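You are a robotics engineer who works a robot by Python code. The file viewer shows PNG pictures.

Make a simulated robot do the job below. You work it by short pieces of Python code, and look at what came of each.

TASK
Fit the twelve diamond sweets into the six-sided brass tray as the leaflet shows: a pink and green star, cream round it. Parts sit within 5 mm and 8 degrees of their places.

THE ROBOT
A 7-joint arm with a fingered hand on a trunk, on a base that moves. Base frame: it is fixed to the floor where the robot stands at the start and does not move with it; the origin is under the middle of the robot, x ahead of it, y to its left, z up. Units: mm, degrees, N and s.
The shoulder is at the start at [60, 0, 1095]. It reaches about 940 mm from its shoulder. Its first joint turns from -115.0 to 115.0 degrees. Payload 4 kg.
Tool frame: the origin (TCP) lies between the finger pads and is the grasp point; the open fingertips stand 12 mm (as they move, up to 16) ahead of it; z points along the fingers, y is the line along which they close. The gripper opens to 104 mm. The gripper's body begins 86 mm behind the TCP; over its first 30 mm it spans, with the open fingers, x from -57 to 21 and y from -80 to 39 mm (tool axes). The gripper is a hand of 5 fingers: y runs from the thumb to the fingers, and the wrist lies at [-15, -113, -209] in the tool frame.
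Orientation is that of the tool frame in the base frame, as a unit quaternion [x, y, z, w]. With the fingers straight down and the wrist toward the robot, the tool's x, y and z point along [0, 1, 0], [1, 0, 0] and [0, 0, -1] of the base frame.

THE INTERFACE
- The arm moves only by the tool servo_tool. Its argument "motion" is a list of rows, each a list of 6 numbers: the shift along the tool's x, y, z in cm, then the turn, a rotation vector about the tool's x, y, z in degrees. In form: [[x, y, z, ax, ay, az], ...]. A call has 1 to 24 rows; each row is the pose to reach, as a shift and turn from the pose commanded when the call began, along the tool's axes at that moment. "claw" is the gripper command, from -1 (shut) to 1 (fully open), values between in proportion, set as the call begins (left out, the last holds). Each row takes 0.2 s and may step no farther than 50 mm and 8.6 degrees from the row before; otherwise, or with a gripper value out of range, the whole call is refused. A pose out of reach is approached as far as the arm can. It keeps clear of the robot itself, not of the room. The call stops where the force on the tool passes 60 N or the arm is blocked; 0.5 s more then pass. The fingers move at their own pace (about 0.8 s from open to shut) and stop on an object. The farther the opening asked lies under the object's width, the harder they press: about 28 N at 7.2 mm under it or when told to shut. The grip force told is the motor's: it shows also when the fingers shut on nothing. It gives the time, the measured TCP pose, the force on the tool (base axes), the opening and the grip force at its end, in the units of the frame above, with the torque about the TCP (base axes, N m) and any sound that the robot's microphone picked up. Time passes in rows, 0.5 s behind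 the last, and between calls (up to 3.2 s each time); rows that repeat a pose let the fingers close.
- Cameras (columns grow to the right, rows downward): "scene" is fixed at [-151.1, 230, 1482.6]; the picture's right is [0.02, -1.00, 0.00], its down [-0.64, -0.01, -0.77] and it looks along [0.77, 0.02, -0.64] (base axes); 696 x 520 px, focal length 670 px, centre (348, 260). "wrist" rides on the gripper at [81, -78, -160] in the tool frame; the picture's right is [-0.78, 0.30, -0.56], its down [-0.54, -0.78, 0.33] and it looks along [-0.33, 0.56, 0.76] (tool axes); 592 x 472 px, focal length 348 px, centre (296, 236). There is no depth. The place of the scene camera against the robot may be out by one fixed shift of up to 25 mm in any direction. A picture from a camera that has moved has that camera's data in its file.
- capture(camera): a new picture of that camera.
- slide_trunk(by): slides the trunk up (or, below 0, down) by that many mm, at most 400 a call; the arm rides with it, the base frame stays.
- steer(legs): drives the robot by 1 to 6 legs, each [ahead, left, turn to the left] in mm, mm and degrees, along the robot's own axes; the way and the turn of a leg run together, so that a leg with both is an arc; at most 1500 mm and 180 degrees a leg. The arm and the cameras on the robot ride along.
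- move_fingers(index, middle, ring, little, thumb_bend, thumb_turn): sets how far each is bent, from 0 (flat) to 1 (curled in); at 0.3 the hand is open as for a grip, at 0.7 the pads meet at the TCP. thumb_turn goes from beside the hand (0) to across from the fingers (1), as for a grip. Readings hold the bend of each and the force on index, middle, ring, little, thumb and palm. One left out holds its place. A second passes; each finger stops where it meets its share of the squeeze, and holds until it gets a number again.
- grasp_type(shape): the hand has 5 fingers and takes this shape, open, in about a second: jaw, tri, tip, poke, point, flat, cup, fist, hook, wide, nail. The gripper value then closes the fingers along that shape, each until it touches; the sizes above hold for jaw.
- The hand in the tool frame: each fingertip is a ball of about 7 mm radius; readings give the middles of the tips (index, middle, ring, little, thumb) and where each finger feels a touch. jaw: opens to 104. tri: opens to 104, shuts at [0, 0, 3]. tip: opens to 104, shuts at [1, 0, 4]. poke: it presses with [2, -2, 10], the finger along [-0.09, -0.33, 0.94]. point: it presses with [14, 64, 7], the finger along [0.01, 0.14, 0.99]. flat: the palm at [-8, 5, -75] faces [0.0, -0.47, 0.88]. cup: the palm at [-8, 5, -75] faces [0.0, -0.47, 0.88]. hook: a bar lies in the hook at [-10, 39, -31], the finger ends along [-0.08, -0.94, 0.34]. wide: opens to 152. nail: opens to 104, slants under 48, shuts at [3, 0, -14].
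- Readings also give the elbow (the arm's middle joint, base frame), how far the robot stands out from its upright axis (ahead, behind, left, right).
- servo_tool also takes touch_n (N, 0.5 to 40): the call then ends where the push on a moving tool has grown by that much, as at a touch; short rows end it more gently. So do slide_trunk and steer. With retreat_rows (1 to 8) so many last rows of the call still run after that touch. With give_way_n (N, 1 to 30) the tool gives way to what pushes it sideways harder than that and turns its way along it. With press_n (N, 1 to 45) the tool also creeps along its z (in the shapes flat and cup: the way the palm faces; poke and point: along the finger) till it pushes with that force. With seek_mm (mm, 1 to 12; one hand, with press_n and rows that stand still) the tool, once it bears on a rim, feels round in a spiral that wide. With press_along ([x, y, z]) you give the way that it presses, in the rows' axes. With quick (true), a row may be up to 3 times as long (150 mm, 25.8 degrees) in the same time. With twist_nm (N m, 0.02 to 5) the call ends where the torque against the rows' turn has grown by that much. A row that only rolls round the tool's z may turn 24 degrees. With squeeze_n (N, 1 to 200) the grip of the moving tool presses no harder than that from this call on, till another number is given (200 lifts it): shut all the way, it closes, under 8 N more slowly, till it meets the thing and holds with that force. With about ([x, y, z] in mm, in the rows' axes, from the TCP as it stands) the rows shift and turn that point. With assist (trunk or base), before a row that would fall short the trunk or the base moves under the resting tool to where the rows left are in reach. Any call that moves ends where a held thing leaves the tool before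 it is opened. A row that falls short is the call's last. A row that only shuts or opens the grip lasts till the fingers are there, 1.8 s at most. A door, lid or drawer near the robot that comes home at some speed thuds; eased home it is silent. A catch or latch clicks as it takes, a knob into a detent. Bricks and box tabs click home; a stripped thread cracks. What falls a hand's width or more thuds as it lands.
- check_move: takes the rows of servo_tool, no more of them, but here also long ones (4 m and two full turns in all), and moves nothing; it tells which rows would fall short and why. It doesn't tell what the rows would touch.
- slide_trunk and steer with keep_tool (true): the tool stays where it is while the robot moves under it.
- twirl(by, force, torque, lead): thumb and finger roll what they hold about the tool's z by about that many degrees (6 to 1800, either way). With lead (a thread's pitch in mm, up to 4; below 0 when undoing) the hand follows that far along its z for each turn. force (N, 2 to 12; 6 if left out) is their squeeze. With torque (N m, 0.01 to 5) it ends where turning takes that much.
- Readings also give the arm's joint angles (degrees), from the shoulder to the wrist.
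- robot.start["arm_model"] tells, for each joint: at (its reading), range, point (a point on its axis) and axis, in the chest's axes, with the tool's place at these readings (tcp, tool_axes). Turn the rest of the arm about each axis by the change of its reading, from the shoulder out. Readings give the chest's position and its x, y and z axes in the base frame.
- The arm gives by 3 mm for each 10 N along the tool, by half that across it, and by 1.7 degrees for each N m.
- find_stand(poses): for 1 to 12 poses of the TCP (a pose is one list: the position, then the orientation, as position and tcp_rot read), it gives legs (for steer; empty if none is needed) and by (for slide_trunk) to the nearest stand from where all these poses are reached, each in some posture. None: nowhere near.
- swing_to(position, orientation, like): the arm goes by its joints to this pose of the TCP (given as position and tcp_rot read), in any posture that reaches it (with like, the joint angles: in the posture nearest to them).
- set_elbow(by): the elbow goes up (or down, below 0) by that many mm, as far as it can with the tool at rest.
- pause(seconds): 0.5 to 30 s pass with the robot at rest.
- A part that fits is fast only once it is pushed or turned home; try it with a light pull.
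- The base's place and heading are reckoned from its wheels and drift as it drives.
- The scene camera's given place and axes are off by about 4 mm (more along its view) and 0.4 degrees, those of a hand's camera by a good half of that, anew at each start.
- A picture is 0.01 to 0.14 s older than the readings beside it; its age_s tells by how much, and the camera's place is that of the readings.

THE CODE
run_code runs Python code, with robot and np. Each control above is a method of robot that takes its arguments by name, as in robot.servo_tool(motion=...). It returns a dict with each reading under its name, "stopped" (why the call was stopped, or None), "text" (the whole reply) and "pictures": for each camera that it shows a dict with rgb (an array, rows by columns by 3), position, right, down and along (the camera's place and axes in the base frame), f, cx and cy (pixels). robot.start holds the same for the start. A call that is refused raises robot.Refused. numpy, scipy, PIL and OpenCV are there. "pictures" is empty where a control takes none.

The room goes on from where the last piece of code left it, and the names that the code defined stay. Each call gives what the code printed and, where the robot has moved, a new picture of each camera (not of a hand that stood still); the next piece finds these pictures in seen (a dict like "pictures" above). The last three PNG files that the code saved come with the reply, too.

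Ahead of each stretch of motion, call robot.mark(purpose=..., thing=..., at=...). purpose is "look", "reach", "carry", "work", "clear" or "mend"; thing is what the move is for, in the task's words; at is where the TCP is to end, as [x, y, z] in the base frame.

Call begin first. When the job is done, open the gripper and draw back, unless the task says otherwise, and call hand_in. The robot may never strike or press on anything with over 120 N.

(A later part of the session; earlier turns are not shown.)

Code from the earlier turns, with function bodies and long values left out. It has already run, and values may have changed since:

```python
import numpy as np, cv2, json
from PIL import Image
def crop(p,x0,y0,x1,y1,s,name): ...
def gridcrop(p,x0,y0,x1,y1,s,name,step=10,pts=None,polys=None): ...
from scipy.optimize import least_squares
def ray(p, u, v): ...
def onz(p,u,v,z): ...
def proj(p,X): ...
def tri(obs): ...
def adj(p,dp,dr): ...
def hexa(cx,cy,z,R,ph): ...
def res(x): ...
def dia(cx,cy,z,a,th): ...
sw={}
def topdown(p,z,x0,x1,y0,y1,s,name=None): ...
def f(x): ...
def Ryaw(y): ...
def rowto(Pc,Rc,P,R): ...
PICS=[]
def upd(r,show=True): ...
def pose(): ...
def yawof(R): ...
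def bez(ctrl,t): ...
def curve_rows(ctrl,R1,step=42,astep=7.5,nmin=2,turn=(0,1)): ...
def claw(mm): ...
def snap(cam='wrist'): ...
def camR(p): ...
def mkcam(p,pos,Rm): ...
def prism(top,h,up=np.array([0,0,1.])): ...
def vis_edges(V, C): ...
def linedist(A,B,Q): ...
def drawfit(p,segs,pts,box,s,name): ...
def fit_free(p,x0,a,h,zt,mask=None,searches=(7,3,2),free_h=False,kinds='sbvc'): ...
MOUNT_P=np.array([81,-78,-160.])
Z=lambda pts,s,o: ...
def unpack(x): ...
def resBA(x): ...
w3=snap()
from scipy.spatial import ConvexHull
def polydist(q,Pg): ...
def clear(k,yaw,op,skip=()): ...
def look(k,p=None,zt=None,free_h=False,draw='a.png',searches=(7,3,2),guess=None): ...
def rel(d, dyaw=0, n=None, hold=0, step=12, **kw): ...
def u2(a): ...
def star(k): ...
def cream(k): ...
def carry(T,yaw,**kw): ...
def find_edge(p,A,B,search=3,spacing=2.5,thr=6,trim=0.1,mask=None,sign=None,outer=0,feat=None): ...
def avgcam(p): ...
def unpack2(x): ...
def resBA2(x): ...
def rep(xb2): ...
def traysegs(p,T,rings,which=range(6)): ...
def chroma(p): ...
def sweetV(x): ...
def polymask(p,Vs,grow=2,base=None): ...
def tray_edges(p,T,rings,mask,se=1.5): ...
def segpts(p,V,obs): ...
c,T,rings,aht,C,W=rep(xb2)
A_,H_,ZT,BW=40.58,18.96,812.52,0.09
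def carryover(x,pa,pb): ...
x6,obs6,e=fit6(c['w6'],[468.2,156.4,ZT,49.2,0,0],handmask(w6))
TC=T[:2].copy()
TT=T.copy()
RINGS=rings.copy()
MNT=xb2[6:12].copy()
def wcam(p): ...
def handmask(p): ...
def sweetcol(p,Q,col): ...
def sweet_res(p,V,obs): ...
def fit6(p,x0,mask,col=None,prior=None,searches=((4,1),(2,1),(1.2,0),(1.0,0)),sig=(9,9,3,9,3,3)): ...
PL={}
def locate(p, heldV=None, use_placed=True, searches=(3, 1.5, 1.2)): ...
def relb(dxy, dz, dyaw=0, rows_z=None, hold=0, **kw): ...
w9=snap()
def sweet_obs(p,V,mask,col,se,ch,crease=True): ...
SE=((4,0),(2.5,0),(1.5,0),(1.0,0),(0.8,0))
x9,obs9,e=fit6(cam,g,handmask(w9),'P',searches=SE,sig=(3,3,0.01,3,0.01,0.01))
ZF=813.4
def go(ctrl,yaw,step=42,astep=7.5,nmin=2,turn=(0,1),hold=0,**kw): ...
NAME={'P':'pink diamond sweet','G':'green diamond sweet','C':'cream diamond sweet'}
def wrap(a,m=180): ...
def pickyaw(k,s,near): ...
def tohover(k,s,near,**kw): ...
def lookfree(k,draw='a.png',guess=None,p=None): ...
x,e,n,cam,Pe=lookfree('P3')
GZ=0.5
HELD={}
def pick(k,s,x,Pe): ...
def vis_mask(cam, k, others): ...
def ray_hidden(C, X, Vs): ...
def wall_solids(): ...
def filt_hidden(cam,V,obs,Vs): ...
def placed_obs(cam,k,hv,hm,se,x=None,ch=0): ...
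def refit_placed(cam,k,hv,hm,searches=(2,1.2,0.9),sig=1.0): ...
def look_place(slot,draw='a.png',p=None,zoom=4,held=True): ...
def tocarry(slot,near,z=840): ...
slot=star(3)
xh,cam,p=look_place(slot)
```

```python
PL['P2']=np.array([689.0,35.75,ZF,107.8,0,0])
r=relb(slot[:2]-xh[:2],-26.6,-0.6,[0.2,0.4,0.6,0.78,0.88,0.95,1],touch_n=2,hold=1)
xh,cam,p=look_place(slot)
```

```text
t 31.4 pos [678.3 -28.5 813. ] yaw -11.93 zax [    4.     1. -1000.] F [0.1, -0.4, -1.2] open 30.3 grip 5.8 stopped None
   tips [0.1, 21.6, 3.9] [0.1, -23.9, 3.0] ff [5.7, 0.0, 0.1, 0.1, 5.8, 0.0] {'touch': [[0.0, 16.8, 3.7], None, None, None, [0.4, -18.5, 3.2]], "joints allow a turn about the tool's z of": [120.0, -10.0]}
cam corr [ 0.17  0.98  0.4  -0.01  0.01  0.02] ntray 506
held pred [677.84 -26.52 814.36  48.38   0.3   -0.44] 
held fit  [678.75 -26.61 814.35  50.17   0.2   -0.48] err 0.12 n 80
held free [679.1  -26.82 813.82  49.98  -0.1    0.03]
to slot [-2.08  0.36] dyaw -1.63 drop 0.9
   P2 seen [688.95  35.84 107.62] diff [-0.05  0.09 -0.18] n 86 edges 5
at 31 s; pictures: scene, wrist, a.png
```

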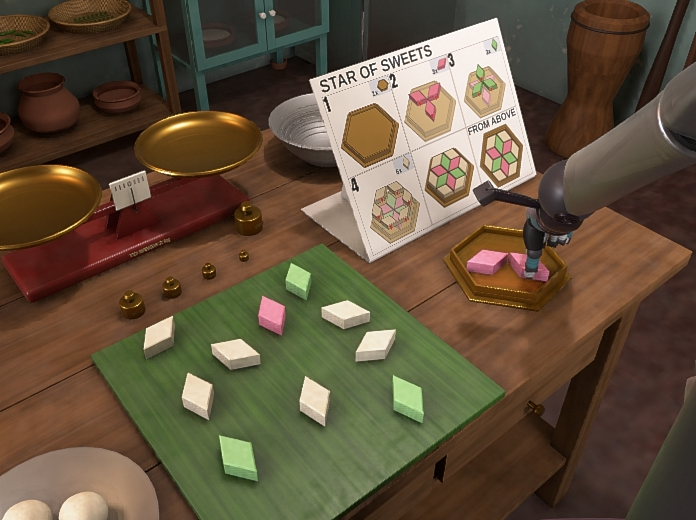

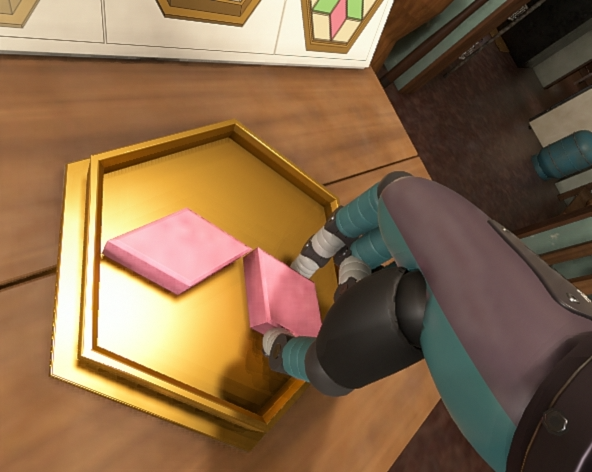

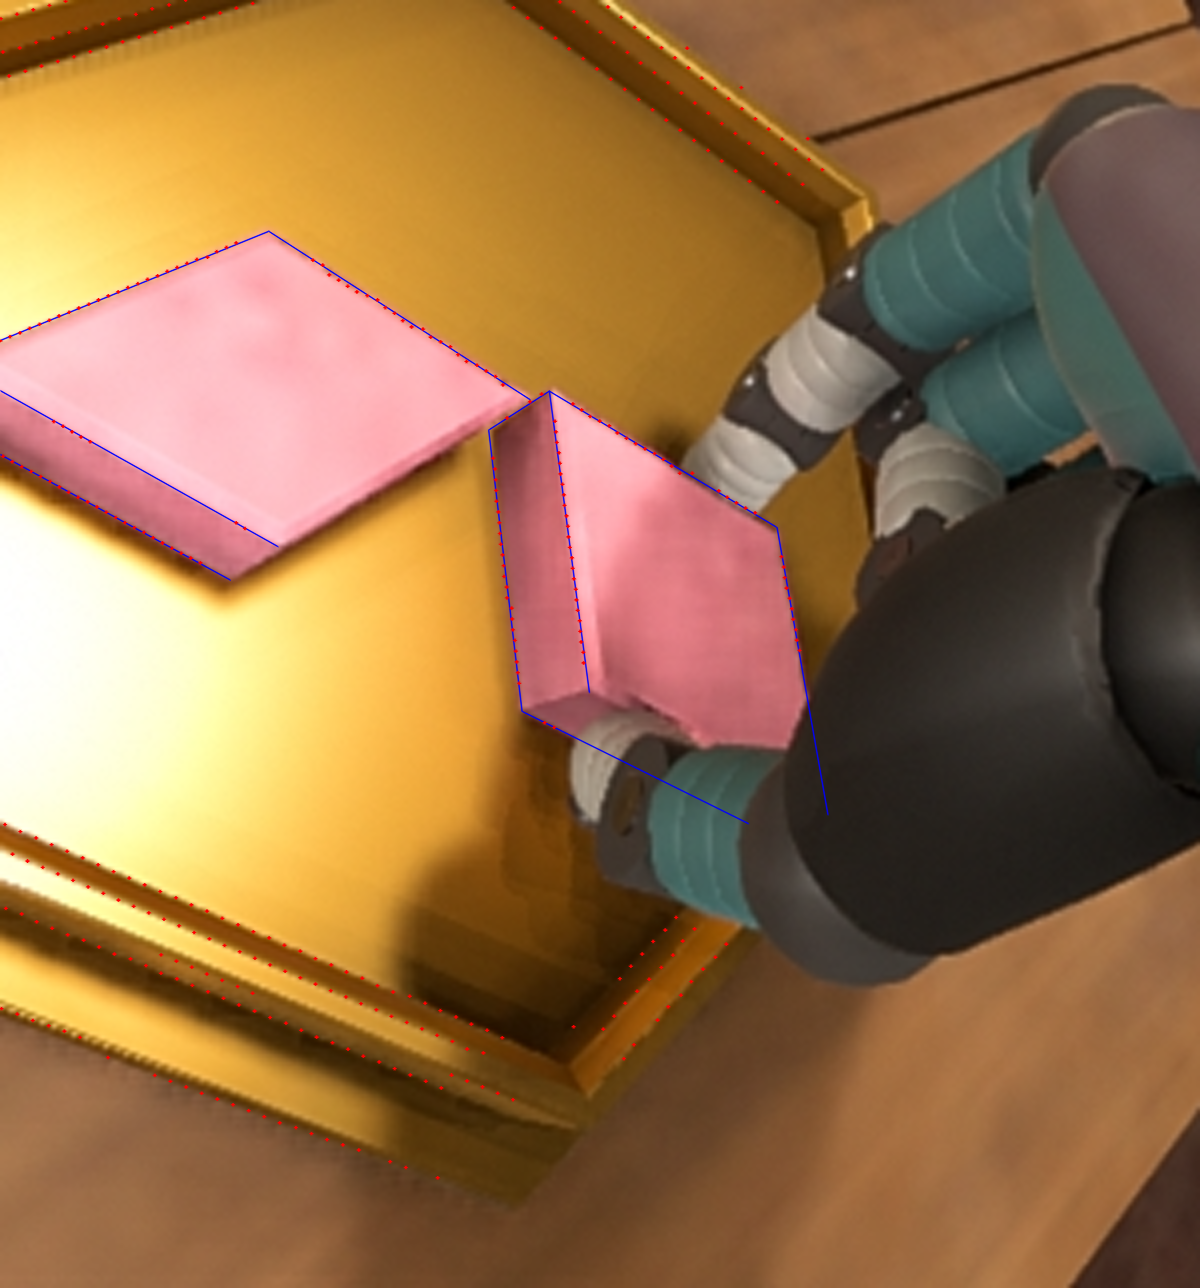

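```python
def strip(ps,box,s,name):
    x0,y0,x1,y1=box
    Image.fromarray(np.hstack([cv2.resize(np.ascontiguousarray(p['rgb'][y0:y1,x0:x1]),None,fx=s,fy=s,interpolation=cv2.INTER_CUBIC) for p in ps])).save(name)
strip([HELD['cam'],PICS[-2],PICS[-1]],(235,240,330,345),6,'a.png')
for q in [HELD['cam'],PICS[-2],PICS[-1]]:
    print(q['rgb'][300,238:268].astype(int).T)
    print(q['rgb'][250:268,275].astype(int).T)
    print(q['rgb'][300,310:324].astype(int).T)
```

```text
[[ 59  57  56  53  52  49  49  51  87 167 196 206 209 212 222 226 230 233 237 235 233 236 237 236 237 240 250 255 255 255]
 [ 64  62  60  57  56  53  51  41  53 105 115 117 117 118 125 127 131 133 137 135 133 133 134 134 136 140 153 164 168 167]
 [ 32  31  31  29  28  26  26  21  44 107 124 128 129 130 137 139 143 144 148 147 144 144 145 145 148 151 163 173 176 176]]
[[113 112 114 112 111 113 119 139 173 215 241 242 240 236 232 226 223 219]
 [122 120 122 120 118 116 110 108 112 130 142 139 137 133 129 123 120 117]
 [ 82  80  82  80  79  78  77  83 100 128 146 144 142 139 134 130 127 123]]
[[197 198 198 193 194 190 171 125  99  90  89  90  91  91]
 [101 102 102  98  99 100  97  81  85  94  99 101 101 102]
 [105 107 106 102 103 103  93  66  59  61  62  63  63  63]]
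[[129 129 130 128 126 126 128 119 140 205 231 234 232 231 232 235 235 235 236 236 236 237 237 236 236 238 246 244 247 249]
 [ 73  74  75  73  72  71  73  60  69 118 133 130 127 126 126 129 130 130 131 131 131 131 130 131 133 137 149 152 158 159]
 [  9  11  11  11  10  10  15  14  45 114 139 139 136 135 136 139 140 140 140 140 140 140 140 140 142 146 157 160 167 168]]
[[167 167 167 167 165 167 167 174 197 228 250 249 247 246 245 245 247 245]
 [115 115 116 116 114 114 109 108 123 151 175 177 176 176 175 174 176 174]
 [ 37  37  38  38  37  41  46  64 102 148 180 184 184 183 183 181 183 181]]
[[197 195 196 196 195 197 188 171 124 113 103 105 105 108]
 [109 106 107 107 106 109 107 104  73  69  58  58  57  61]
 [112 110 110 110 109 112 105  91  43  26   8   5   3   6]]
[[226 224 221 217 204 192 184 175 168 161 167 174 177 180 186 191 193 199 202 204 204 206 209 210 210 217 246 255 255 255]
 [156 156 154 150 139 128 122 114 105  93  92  94  93  94  97 100 101 104 106 107 105 106 108 108 108 116 150 169 173 173]
 [ 56  57  56  56  49  43  43  44  56  70  89  98  99 100 104 107 107 111 112 113 112 114 116 117 117 125 158 177 182 183]]
[[169 169 167 166 163 163 163 167 192 238 255 255 255 255 255 255 255 255]
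 [117 117 116 115 112 109 105 101 116 158 183 183 186 183 183 181 183 182]
 [ 40  41  40  40  37  38  44  59  96 156 188 190 193 190 190 189 191 191]]
[[205 205 208 205 204 204 193 162 117 109 111 113 119 124]
 [111 112 114 112 111 113 110  94  66  69  73  74  79  82]
 [114 116 118 115 115 116 109  82  36  24  22  20  22  24]]
at 31 s; pictures: a.png
```

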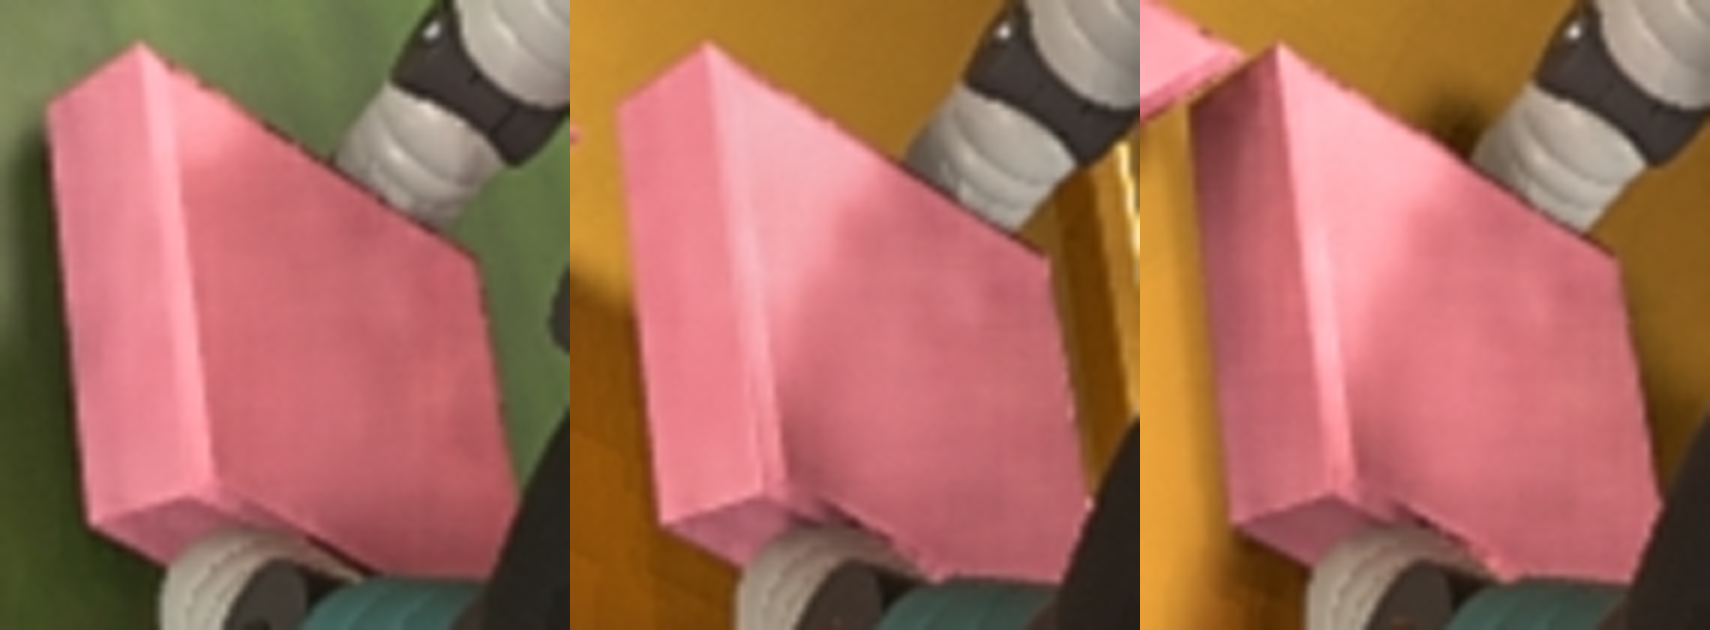

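```python
def classpix(p,V):
    m=polymask(p,[V],0);m=cv2.erode(m,np.ones((5,5),np.uint8))&(1-handmask(p));return p['rgb'][m>0].astype(float)
cP=HELD['cam'];cw=wcam(w3)
lv=lambda k:sweetV(np.array([*sw[k][:2],ZT,sw[k][2],0,0]))
PX={'P':np.vstack([classpix(cP,sweetV(HELD['x'])),classpix(cam,sweetV(xh)),classpix(cam,sweetV(PL['P2']))]),
    'G':np.vstack([classpix(cP,lv('G3')),classpix(cw,lv('G2'))]),'C':np.vstack([classpix(cP,lv(k)) for k in('C6','C1','C2','C5')]+[classpix(cw,lv('C1'))])}
for k,X in PX.items():
    s=X.sum(1);print(k,[np.median(X[(s>=a)&(s<=b)],0) for a,b in zip(np.percentile(s,[0,3,10,30,60,90]),np.percentile(s,[3,10,30,60,90,100]))])
    U,Sv,Vt=np.linalg.svd(X,full_matrices=False);print(Sv/np.sqrt(len(X)),Vt[2],Vt[2]@np.array([[165,112,37],[112,120,80],[200,110,115],[150,200,110],[200,185,150]]).T)
```

```text
P [array([133.,  69.,  69.]), array([170.,  89.,  94.]), array([198., 104., 111.]), array([222., 124., 132.]), array([255., 182., 188.]), array([255., 196., 204.])]
[309.74  22.61   1.8 ] [ 0.03  0.7  -0.72] [57.24 30.31  1.23 65.98 28.56]
G [array([134., 172., 103.]), array([143., 182., 109.]), array([195., 234., 141.]), array([199., 236., 145.]), array([203., 238., 151.]), array([207., 241., 155.])]
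[334.59   3.93   2.62] [ 0.66 -0.09 -0.75] [71.04  3.26 36.13 -1.35  3.17]
C [array([127., 113.,  79.]), array([141., 129., 100.]), array([203., 186., 149.]), array([239., 235., 194.]), array([251., 241., 208.]), array([254., 254., 226.])]
[364.61  11.59   1.39] [-0.43  0.8  -0.42] [  3.23  14.1  -46.34  49.05  -1.24]
at 31 s; pictures: none, as the robot has not moved
```

```python
NUL={'P':np.array([[0.03,0.70,-0.72]]),'G':np.array([[0.66,-0.09,-0.75],[0.77,-0.63,0]]),'C':np.array([[-0.43,0.8,-0.42],[0.62,0,-0.77]])}
def nullf(p,col):
    if 'n'+col not in p: p['n'+col]=(p['rgb'].astype(np.float32)@NUL[col].T.astype(np.float32))*np.sqrt(len(NUL[col]))
    return p['n'+col]
def sweet_obs(p,V,mask,col,se,ch,crease=True):
    uv=proj(p,V);cc=uv.mean(0);obs=[]
    wid=lambda i,j:abs(linedist(uv[i%4],uv[j%4],(uv[i%4+4]+uv[j%4+4])/2))
    for i,j,k in vis_edges(V,p['position']):
        narrow=k in'bc' and wid(i,j)<5
        if k=='c' and (ch or not crease or narrow): continue
        if ch!=2 and k=='b' and narrow and wid(i,j)>0.8 and (se>1.05 or wid(i,j)<2): continue
        if k=='v' and se>2.2: continue
        Q,t,w=find_edge(p,uv[i],uv[j],se,mask=mask,feat=[None,chroma(p),nullf(p,col or 'P')][ch],thr=[4,3,4][ch])
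        if len(Q) and col and not narrow:
            e=(uv[j]-uv[i])/np.linalg.norm(uv[j]-uv[i]);nn=np.array([-e[1],e[0]])*np.sign(linedist(uv[i],uv[j],cc))
            Q=Q[sweetcol(p,Q+2.2*nn,col)]
        if len(Q): obs.append((i,j,k,Q))
    return obs
def fitah(cam,x,zb,col,ch,mask):
    y=np.array([x[0],x[1],x[3],A_,H_])
    mk=lambda y:prism(dia(y[0],y[1],zb+y[4],y[3],y[2]),y[4])
    for se in(2,1.5,1.5):
        obs=sweet_obs(cam,mk(y),mask,col,se,ch)
        obs=filt_hidden(cam,mk(y),obs,wall_solids())
        r=least_squares(lambda y:np.r_[sweet_res(cam,mk(y),obs),(y[3]-A_)*0.3,(y[4]-H_)*0.3],y,loss='soft_l1',f_scale=0.3);y=r.x
    return y,np.median(np.abs(r.fun)),[(k,len(Q),round(float(np.median(sweet_res(cam,mk(y),[(i,j,k,Q)]))),2)) for i,j,k,Q in obs]
for nm,q,x in[('w1',c['w1'],[486,125,0,45.3]),('w3',c['w3'],[467.3,156,0,48]),('w4',c['w4'],[467.3,156,0,48]),('w5',c['w5'],[467.3,156,0,48]),('w6',c['w6'],x6)]+[('p3_%d'%i,wcam(PICS[i]),[319.8,256.8,0,53.5]) for i in(-5,-4,-3)]:
    print(nm,*fitah(q,x,793.56,'P',2,handmask(q)))
cam9=locate(w9,lambda q:sweetV(x9),use_placed=False)[0]
for nm,q in[('w9',cam9),('now',cam)]: print(nm,*fitah(q,PL['P2'],ZF-H_,'P',2,handmask(q)))
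```

```text
w1 [486.49 126.19  45.15  40.56  19.64] 0.05902407560934959 [('s', 12, -0.02), ('v', 3, -0.03), ('s', 12, 0.01), ('b', 17, 0.0), ('b', 18, 0.02)]
w3 [467.99 157.16  47.96  40.37  20.42] 0.11588143328577008 [('s', 22, -0.11), ('v', 3, 0.05), ('s', 23, 0.09), ('b', 21, -0.09), ('v', 4, 0.17), ('b', 18, 0.13)]
w4 [468.26 157.26  47.95  40.83  19.73] 0.07853032050925754 [('b', 19, -0.03), ('s', 18, -0.01), ('v', 4, 0.14), ('s', 18, -0.01), ('b', 20, -0.0)]
w5 [468.19 157.17  47.86  40.85  19.61] 0.11563790536738772 [('b', 19, -0.02), ('s', 15, 0.07), ('v', 6, 0.13), ('s', 9, -0.03), ('b', 14, 0.0), ('v', 2, 0.03)]
w6 [468.45 156.57  49.03  40.88  19.36] 0.09318495594805362 [('b', 20, -0.03), ('s', 8, 0.03), ('v', 6, 0.05), ('s', 9, 0.03), ('b', 17, 0.06)]
p3_-5 [319.94 257.24  53.7   40.39  19.74] 0.07019282542639793 [('s', 19, -0.05), ('v', 4, 0.02), ('s', 18, 0.02), ('b', 10, -0.04), ('b', 20, 0.02)]
p3_-4 [319.64 257.25  53.61  40.35  19.66] 0.07914415039529843 [('s', 21, -0.06), ('v', 5, 0.0), ('s', 11, 0.02), ('b', 9, -0.02), ('b', 22, -0.0)]
p3_-3 [319.67 257.27  53.57  40.34  19.65] 0.07131943655048402 [('s', 13, -0.0), ('v', 5, 0.03), ('s', 11, 0.03), ('b', 4, -0.05), ('b', 22, 0.02)]
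w9 [688.87  35.41 108.16  41.21  19.25] 0.10843319279270769 [('b', 20, -0.04), ('s', 15, 0.0), ('v', 5, 0.32), ('s', 9, 0.06), ('b', 22, 0.02), ('v', 5, -0.17)]
now [688.78  35.7  108.02  40.82  19.35] 0.12953347427250225 [('s', 27, 0.12), ('v', 3, -0.85), ('s', 25, -0.06), ('b', 22, 0.1), ('v', 5, -1.02), ('b', 27, -0.04)]
at 31 s; pictures: none, as the robot has not moved
```

```python
A_,H_,ZT,ZF,BW=40.6,19.65,813.2,814.5,0.09
GZ=-0.2
def SEQ(col,leaf=False,wide=False):
    ch=0 if(leaf and col=='G') else 2
    return (((7,1),(4,1)) if wide else ((3,ch),))+((2,ch),(1.3,ch),(1.1,ch))
def placed_obs(cam,k,hv,hm,se,x=None,ch=2):
    V=sweetV(PL[k] if x is None else x)
    obs=sweet_obs(cam,V,polymask(cam,hv,3,hm) if len(hv) else hm,k[0],se,ch)
    obs=[o for o in obs if o[2]!='v']
    return filt_hidden(cam,V,obs,[sweetV(w) for j,w in PL.items() if j!=k]+wall_solids())
def lookfree(k,draw='a.png',guess=None,p=None):
    p=p or snap();cam=wcam(p);v=sw[k] if guess is None else guess
    x,obs,e=fit6(cam,[v[0],v[1],ZT,v[2],0,0],handmask(p),k[0],searches=SEQ(k[0],True,True),sig=(30,30,0.05,30,0.01,0.01))
    s_,p_=segpts(cam,sweetV(x),obs);cc=proj(cam,x[:3])[0]
    drawfit(cam,s_,p_,(cc[0]-80,cc[1]-65,cc[0]+80,cc[1]+65),5,draw)
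    Pe=cam['position']-p['R']@(MOUNT_P+MNT[:3])
    print(k,'fit',x[:4],'err %.2f n %d'%(e,len(p_)),'moved',x[:2]-v[:2],'TCP',Pe,'in tool',p['R'].T@(x[:3]-Pe))
    return x,e,len(p_),cam,Pe
def sethold(k,s,p,x2):
    cam=wcam(p)
    x3,obs,e=fit6(cam,x2,handmask(p),k[0],searches=SEQ(k[0],True),sig=(3,3,0.05,3,0.01,0.01))
    Pe=cam['position']-p['R']@(MOUNT_P+MNT[:3])
    print('gripped',x3,'err %.2f'%e,'in tool',p['R'].T@(x3[:3]-Pe),'rel yaw %.2f'%wrap(x3[3]+60*s-yawof(p['R'])))
    x4,_,e=fit6(cam,x3,handmask(p),k[0],searches=SEQ(k[0],True)[-2:],sig=(3,3,3,3,3,3));print('   free fit',x4)
    drawfit(cam,*segpts(cam,sweetV(x3),obs),(205,235,355,365),6,'a.png')
    HELD.update(k=k,s=s,x=x3,cam=cam,off=p['R'].T@(x3[:3]-Pe),dth=x3[3]-yawof(p['R']))
    return x3
def pick(k,s,x,Pe):
    P,R=pose();yaw=yawof(R);dy=wrap(x[3]+60*s-yaw);R1=Ryaw(yaw+dy)
    tgt=x[:3]-R1@np.array([0.3,-0.7,GZ])
    d=tgt-Pe;print('descent',d,'dyaw %.1f'%dy)
    r=relb(d[:2],d[2],dy,[0.2,0.4,0.6,0.8,1],touch_n=3)
    if r['stopped']: print('STOPPED');return None
    x2,e,n,cam,Pe2=lookfree(k,guess=x[[0,1,3]])
    off=pose()[1].T@(x2[:3]-Pe2)
    if n<40 or e>0.35 or np.abs(off[:2]).max()>3 or abs(wrap(x2[3]-x[3]))>3 or off[2]>1.3: print('NOT AS EXPECTED');return None
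    r=upd(robot.servo_tool(motion=[[0]*6],claw=-1,squeeze_n=6))
    return sethold(k,s,snap(),x2)
def look_place(slot,draw='a.png',p=None,zoom=4,held=True):
    p=p or snap();hx=lambda q:carryover(HELD['x'],HELD['cam'],q);col=HELD['k'][0]
    cam,d,te,so=locate(p,lambda q:sweetV(hx(q)),use_placed=False);hm=handmask(p);g=hx(cam)
    x,obs,e=fit6(cam,g,hm,col,searches=SEQ(col),sig=(1,1,0.1,3,0.4,0.4))
    s_,p_=segpts(cam,sweetV(x),obs)
    print('cam corr',d,'ntray',sum(len(Q) for Q in te.values()));print('held pred',g,'\nheld fit ',x,'err %.2f n %d'%(e,len(p_)))
    xf,_,_=fit6(cam,x,hm,col,searches=SEQ(col)[-2:],sig=(3,3,3,3,3,3));print('held free',xf)
    print('to slot',slot[:2]-x[:2],'dyaw %.2f'%wrap(slot[2]-x[3]),'drop %.1f'%(x[2]-ZF))
    for k in PL:
        y,ob=refit_placed(cam,k,[sweetV(x)],hm);a,b=segpts(cam,sweetV(y),ob);s_+=a;p_+=b
        print('  ',k,'seen',y[[0,1,3]],'diff',(y-PL[k])[[0,1,3]],'n',len(b),'edges',len(ob))
    cc=proj(cam,np.r_[TC,810])[0]
    drawfit(cam,s_,p_+[q for Q in te.values() for q in Q],(min(cc[0]-130,200),min(cc[1]-130,230),max(cc[0]+130,345),max(cc[1]+130,365)),zoom,draw)
    return x,cam,p
PL['P2']=np.array([688.85,35.7,ZF,108.05,0,0])
sethold('P3',-1,PICS[-3],np.array([319.7,257.3,ZT,53.6,0,0]))
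_=look_place(slot,p=PICS[-2])
xh,cam,p=look_place(slot,p=PICS[-1])
```

```text
gripped [319.55 257.14 813.19  53.45   0.    -0.  ] err 0.09 in tool [ 1.24 -0.62 -0.75] rel yaw 0.67
   free fit [319.98 256.82 812.43  53.45  -0.01   0.22]
cam corr [ 0.62  0.39 -0.67  0.05 -0.    0.02] ntray 478
held pred [677.1  -23.32 841.19  49.36   0.27  -0.52] 
held fit  [677.27 -23.35 841.21  49.25  -0.02  -0.56] err 0.11 n 53
held free [677.14 -22.97 841.54  48.85  -1.06  -0.57]
to slot [-0.61 -2.9 ] dyaw -0.71 drop 26.7
   P2 seen [688.33  35.91 108.09] diff [-0.52  0.21  0.04] n 91 edges 4
cam corr [ 0.17  0.98  0.4  -0.01  0.01  0.02] ntray 506
held pred [678.16 -26.19 815.06  48.9    0.3   -0.44] 
held fit  [678.34 -26.58 815.08  48.94   0.27  -0.17] err 0.09 n 55
held free [679.02 -26.4  814.95  46.9   -1.33   3.86]
to slot [-1.67  0.33] dyaw -0.41 drop 0.6
   P2 seen [688.52  35.81 107.87] diff [-0.33  0.11 -0.18] n 101 edges 4
at 31 s; pictures: a.png
```

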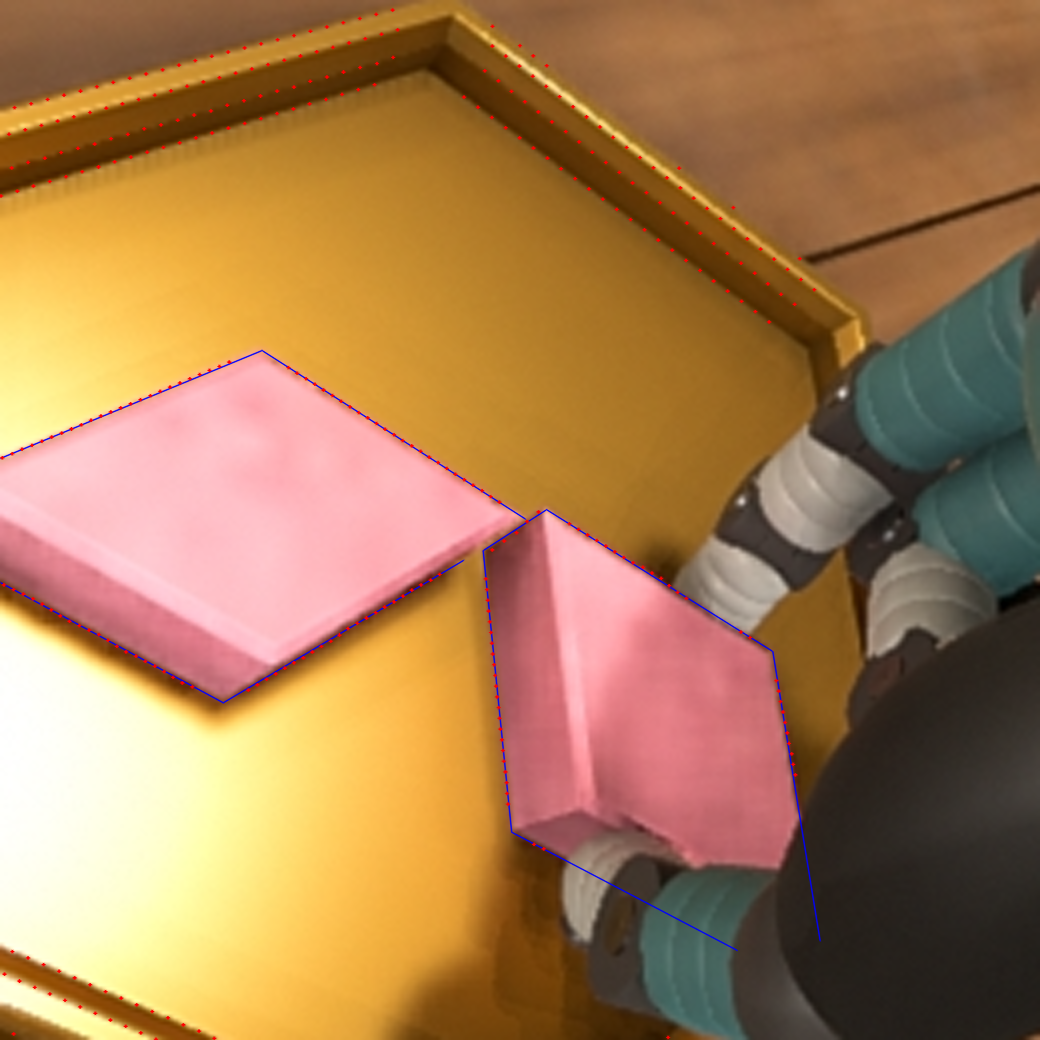

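```python
def release(slot,op=50):
    k=HELD['k'];P,R=pose()
    robot.mark(purpose='clear',thing=NAME[k[0]],at=[float(P[0]),float(P[1]),float(P[2]+30)])
    r=upd(robot.servo_tool(motion=[[0]*6],claw=claw(op)))
    return check_placed(k,slot)
def check_placed(k,slot,p=None,guess=None):
    p=p or snap();PL[k]=np.array([slot[0],slot[1],ZF,slot[2],0,0]) if guess is None else np.array(guess)
    cam,d,te,so=locate(p,None,use_placed=False);hm=handmask(p);s_=[];p_=[];print('cam corr',d)
    for j in PL:
        y,ob=refit_placed(cam,j,[],hm,searches=(4,2,1.3,1.1) if j==k else(2,1.3,1.1),sig=2 if j==k else 1);a,b=segpts(cam,sweetV(y),ob);s_+=a;p_+=b
        print('  ',j,'seen',y[[0,1,3]],'diff',(y-PL[j])[[0,1,3]],'n',len(b),'edges',len(ob),'err %.2f'%(np.median(np.abs(sweet_res(cam,sweetV(y),ob))) if len(b) else 0))
        if j==k: PL[k]=y
    cc=proj(cam,np.r_[TC,810])[0]
    drawfit(cam,s_,p_,(min(cc[0]-130,200),min(cc[1]-130,230),max(cc[0]+130,345),max(cc[1]+130,365)),4,'b.png')
    return cam
r=relb([-1.6,0.3],0,-0.4,[1],hold=1)
xh,cam,p=look_place(slot)
if np.linalg.norm(xh[:2]-slot[:2])<0.7 and abs(wrap(xh[3]-slot[2]))<1: release(slot)
```

```text
t 32.4 pos [676.5 -27.3 814. ] yaw -12.34 zax [    4.     1. -1000.] F [0.5, -0.4, 0.0] open 30.3 grip 5.6 stopped None
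   tips [0.1, 21.6, 3.9] [0.1, -23.9, 3.0] ff [5.9, 0.0, 0.0, 0.1, 5.8, 0.0] {'touch': [[-0.2, 17.6, 4.2], None, None, None, [0.1, -19.1, 3.1]], "joints allow a turn about the tool's z of": [120.0, -10.0]}
cam corr [-0.79  0.66 -0.4  -0.02  0.03  0.05] ntray 541
held pred [676.14 -26.22 814.35  48.33   0.26  -0.38] 
held fit  [676.39 -26.62 814.36  48.38   0.23  -0.22] err 0.08 n 54
held free [676.54 -26.44 814.5   47.78  -0.43   0.93]
to slot [0.28 0.37] dyaw 0.16 drop -0.1
   P2 seen [688.55  35.83 107.84] diff [-0.3   0.13 -0.21] n 100 edges 4
t 34.1 pos [676.6 -26.9 814.3] yaw -12.34 zax [    4.     1. -1000.] F [0.1, -0.4, 0.0] open 50.2 grip 0.0 stopped None
   tips [-0.4, 32.3, 3.8] [-0.7, -33.1, 2.6] ff [0.0, 0.0, 0.0, 0.0, 0.0, 0.0] {'mean force': [-0.22, 0.17, -0.11], "joints allow a turn about the tool's z of": [120.0, -10.0]}
cam corr [-0.87  0.66 -0.5  -0.01  0.    0.05]
   P2 seen [688.53  35.85 107.81] diff [-0.32  0.15 -0.24] n 100 edges 4 err 0.11
   P3 seen [676.17 -26.1  228.56] diff [-0.49  0.15  0.02] n 62 edges 4 err 0.11
at 34 s; pictures: scene, wrist, a.png, b.png
```

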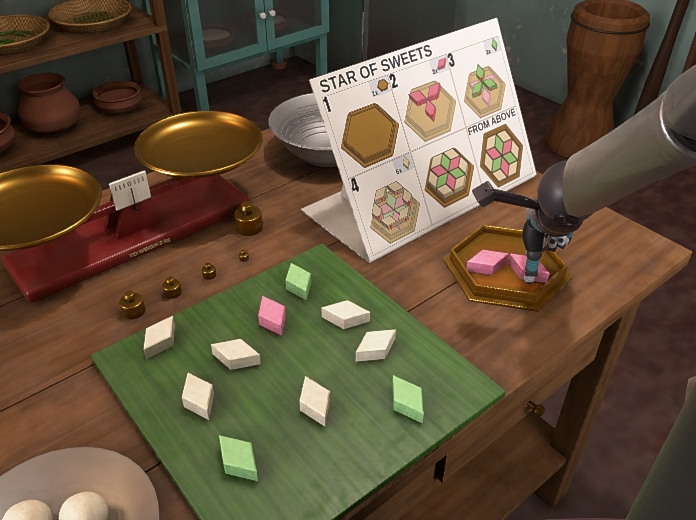

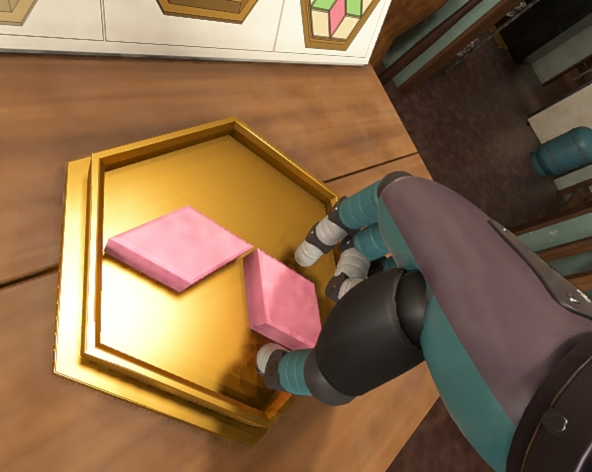

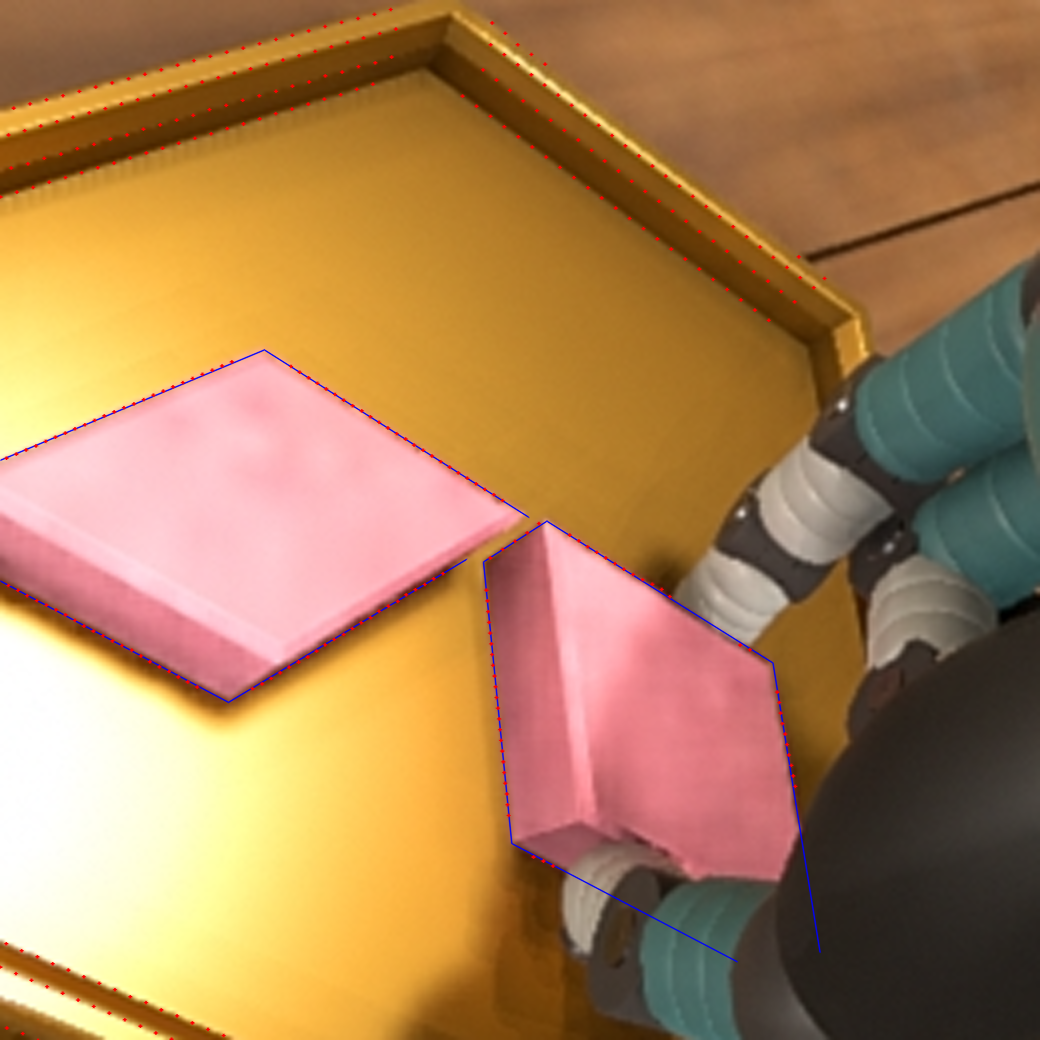

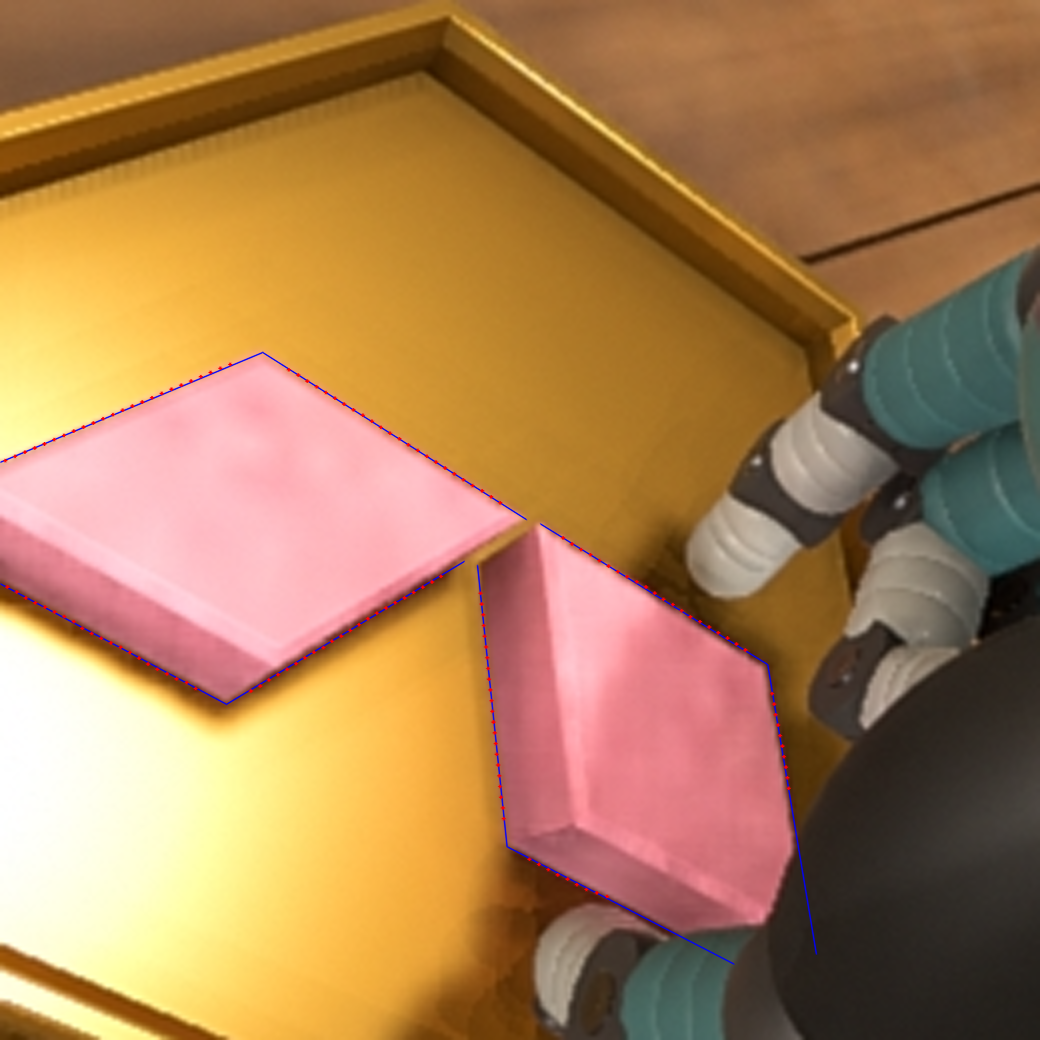

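```python
ZF=813.8
PL['P2']=np.array([688.85,35.65,ZF,107.9,0,0]);PL['P3']=np.array([676.5,-26.5,ZF,228.5,0,0])
P,R=pose()
def chk(seq):
    rows=[rowto(P,R,q,Ryaw(y)) for q,y in seq];return robot.check_move(motion=rows)['text'].split('fingertips')[0]
H1=lambda k,z=860:np.r_[sw[k][:2],z]
S1=lambda s,z=860:np.r_[s[:2],z]
up=(P+[0,0,50],-12)
print(chk([up,(H1('P1'),88.6),(H1('P1',813),88.6),(H1('P1'),88.6),(S1(star(5)),48.5),(S1(star(5),813),48.5),(S1(star(5)),48.5),(H1('G2'),-29.5),(H1('G2',813),-29.5),(S1(star(0)),-11.5),(H1('G1'),83),(S1(star(2)),48.5),(H1('G3'),-13),(S1(star(4)),48.5)]))
print(chk([up,(H1('P1'),-31.4),(H1('P1',813),-31.4),(H1('P1'),-31.4),(S1(star(5)),-71.5),(S1(star(5),813),-71.5),(S1(star(5)),-71.5),(H1('G2'),-29.5),(H1('G2',813),-29.5),(S1(star(0)),-11.5),(H1('G1'),-37),(S1(star(2)),-71.5),(H1('G3'),-13),(S1(star(4)),48.5)]))
for y in(0,10,20,30,48): print(y,chk([(P+[0,0,30],y)]))
print(clear('P1',88.6,50),clear('P1',-31.4,50))
```

```text
every row is in reach

every row is in reach

0 every row is in reach

10 every row is in reach

20 every row is in reach

30 every row is in reach

48 every row is in reach

[(np.float64(49.6), 'C4'), (np.float64(32.2), 'C1')] [(np.float64(21.9), 'G1'), (np.float64(26.8), 'C4')]
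at 34 s; pictures: scene, wrist
```

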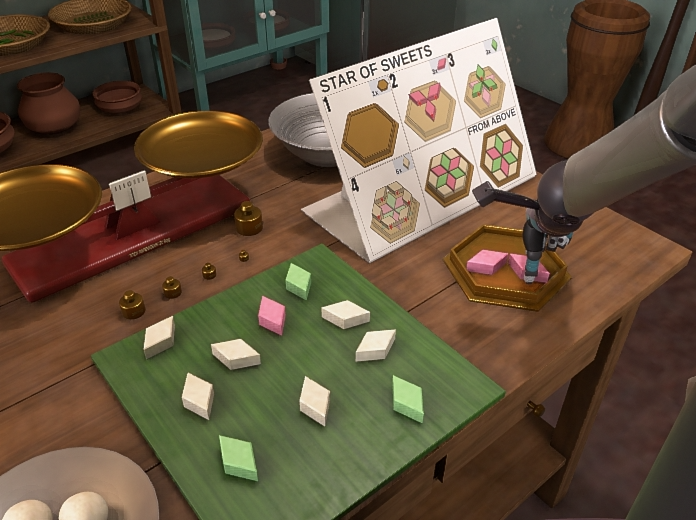

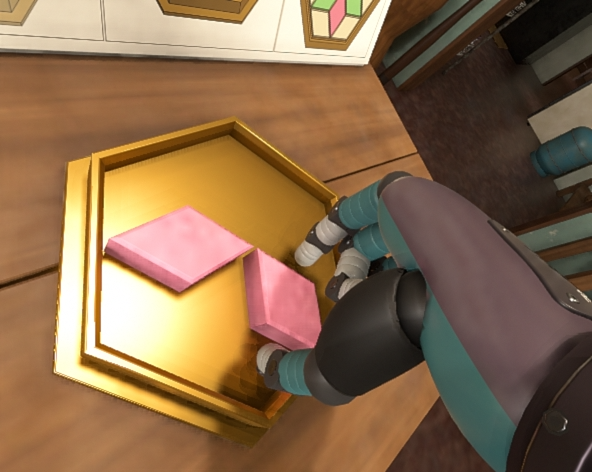

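```python
def fetch(k,s,near,**kw):
    r=tohover(k,s,near,**kw)
    if r['stopped']: return None
    x,e,n,cam,Pe=lookfree(k)
    if n<45 or e>0.3 or np.linalg.norm(x[:2]-sw[k][:2])>4 or abs(wrap(x[3]-sw[k][2]))>3: print('CHECK');return None
    sw[k]=x[[0,1,3]]
    return pick(k,s,x,Pe)
x3=fetch('P1',-1,-30)
```

```text
P1 yaw -31.4 clear [(np.float64(21.9), 'G1'), (np.float64(26.8), 'C4')]
t 38.0 pos [565.4 362.5 840. ] yaw -31.59 zax [   -2.    -1. -1000.] F [-0.8, 0.3, 0.2] open 50.2 grip 0.1 stopped None
   tips [-0.4, 32.3, 3.8] [-0.7, -33.1, 2.6] ff [0.0, 0.1, 0.0, 0.0, 0.0, 0.0] {"joints allow a turn about the tool's z of": [70.0, -70.0]}
   joints [-29.1, 63.0, 29.1, 70.5, -73.6, 64.9, 116.8] rows 14
P1 fit [562.18 362.27 813.19  28.26] err 0.11 n 68 moved [-0.74  0.11] TCP [565.07 362.14 839.18] in tool [-1.35 -2.5  26.  ]
descent [ -2.44  -0.49 -26.19] dyaw -0.1
t 39.5 pos [563.2 358.9 811.6] yaw -31.59 zax [   -2.    -1. -1000.] F [0.7, 0.7, -0.5] open 50.2 grip 0.1 stopped None
   tips [-0.4, 32.3, 3.8] [-0.7, -33.1, 2.6] ff [0.1, 0.1, 0.0, 0.1, 0.1, 0.0] {"joints allow a turn about the tool's z of": [70.0, -70.0]}
P1 fit [562.79 361.88 813.17  28.28] err 0.16 n 66 moved [ 0.61 -0.39] TCP [563.32 359.84 812.38] in tool [ 1.46 -1.51 -0.79]
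t 41.1 pos [562.9 358.8 811.3] yaw -31.59 zax [   -2.    -1. -1000.] F [-0.4, 0.3, -0.4] open 28.6 grip 5.7 stopped None
   tips [0.0, 20.5, 3.7] [-0.4, -24.9, 3.4] ff [6.0, 0.0, 0.0, 0.0, 5.9, 0.0] {'mean force': [-0.01, -0.03, -0.07], 'touch': [[-0.4, 16.1, 3.8], None, None, None, [0.0, -21.1, 2.9]], "joints allow a turn about the tool's z of": [70.0, -70.0]}
gripped [561.75 362.39 813.16  27.82  -0.    -0.  ] err 0.16 in tool [ 1.52 -2.48 -1.07] rel yaw -0.59
   free fit [562.43 361.32 811.17  27.94  -0.3    0.04]
at 41 s; pictures: scene, wrist, a.png
```

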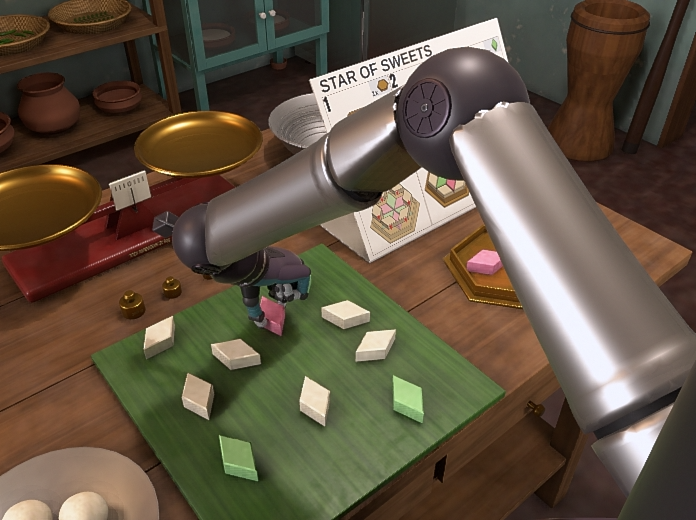

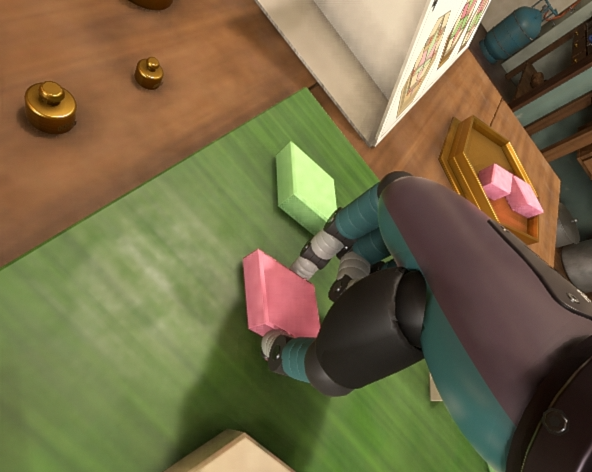

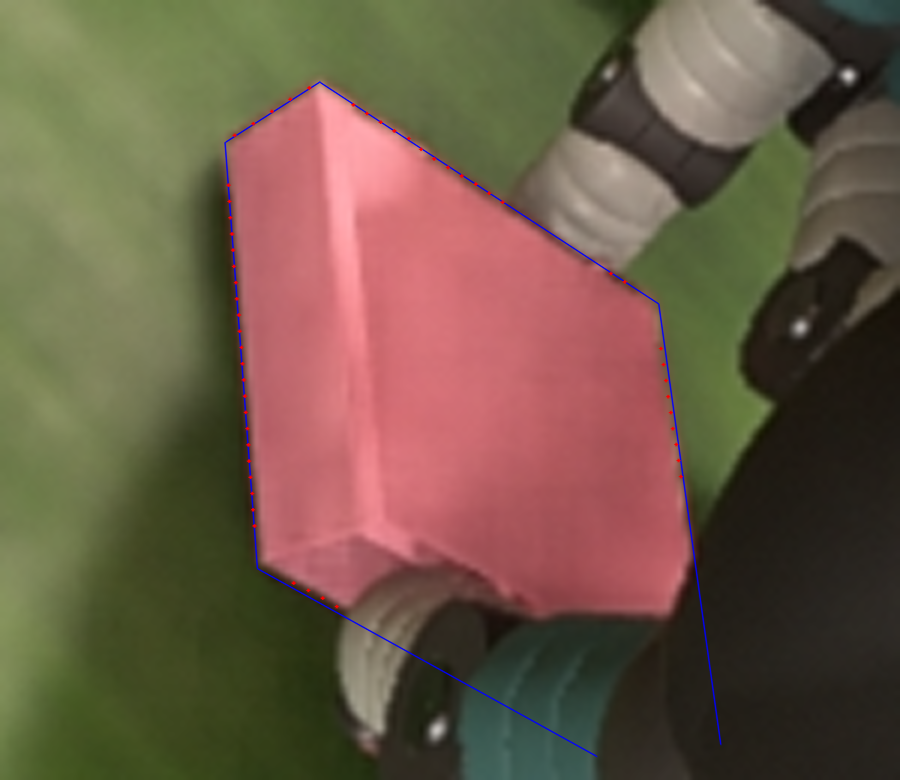

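```python
def sethold(k,s,p,x2):
    cam=wcam(p);hm=handmask(p);sq=SEQ(k[0],True)
    x3,obs,e=fit6(cam,x2,hm,k[0],searches=sq,sig=(3,3,0.05,3,0.01,0.01))
    x4,_,e4=fit6(cam,x3,hm,k[0],searches=sq[-2:],sig=(9,9,9,3,0.1,0.1))
    w=0.4*np.clip(x4[2]-ZT+0.5,-2,2);x5=x3.copy();x5[:3]+=(x3[:3]-cam['position'])*w/(x3[2]-cam['position'][2]);x3=x5
    Pe=cam['position']-p['R']@(MOUNT_P+MNT[:3])
    print('gripped',x3,'err %.2f'%e,'free z %.2f'%x4[2],'in tool',p['R'].T@(x3[:3]-Pe),'rel yaw %.2f'%wrap(x3[3]+60*s-yawof(p['R'])))
    drawfit(cam,*segpts(cam,sweetV(x3),obs),(205,235,355,365),6,'a.png')
    HELD.update(k=k,s=s,x=x3,cam=cam,off=p['R'].T@(x3[:3]-Pe),dth=x3[3]-yawof(p['R']))
    return x3
sethold('P1',-1,PICS[-1],x3)
slot=star(5);print(slot)
r=tocarry(slot,-71.5)
xh,cam,p=look_place(slot)
```

```text
gripped [561.84 361.95 812.51  27.81  -0.    -0.  ] err 0.16 free z 811.12 in tool [ 1.19 -2.18 -0.42] rel yaw -0.60
[736.54  -6.17 348.54]
t 44.3 pos [732.5  -7.1 841.4] yaw -70.89 zax [    0.     0. -1000.] F [-0.3, -0.4, 0.2] open 28.4 grip 6.4 stopped None
   tips [0.0, 20.5, 3.7] [-0.4, -24.9, 3.4] ff [5.9, 0.1, 0.1, 0.1, 5.8, 0.0] {'touch': [[0.0, 16.0, 4.6], None, None, None, [0.0, -19.7, 2.8]], "joints allow a turn about the tool's z of": [30.0, -160.0]}
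   joints [0.9, 69.5, 21.9, 52.6, -64.1, 67.3, 108.0] rows 14
cam corr [-0.27 -1.9   0.18  0.58 -0.04  0.02] ntray 268
held pred [732.69  -5.3  841.87 -11.47   0.42  -0.1 ] 
held fit  [733.02  -5.48 841.89 -11.37   0.34  -0.02] err 0.10 n 54
held free [733.17  -5.2  842.23 -11.54  -0.07   0.36]
to slot [ 3.52 -0.69] dyaw -0.09 drop 28.1
   P2 seen [688.85  35.65 107.9 ] diff [0. 0. 0.] n 0 edges 0
   P3 seen [676.5 -26.5 228.5] diff [0. 0. 0.] n 0 edges 0
at 44 s; pictures: scene, wrist, a.png
```

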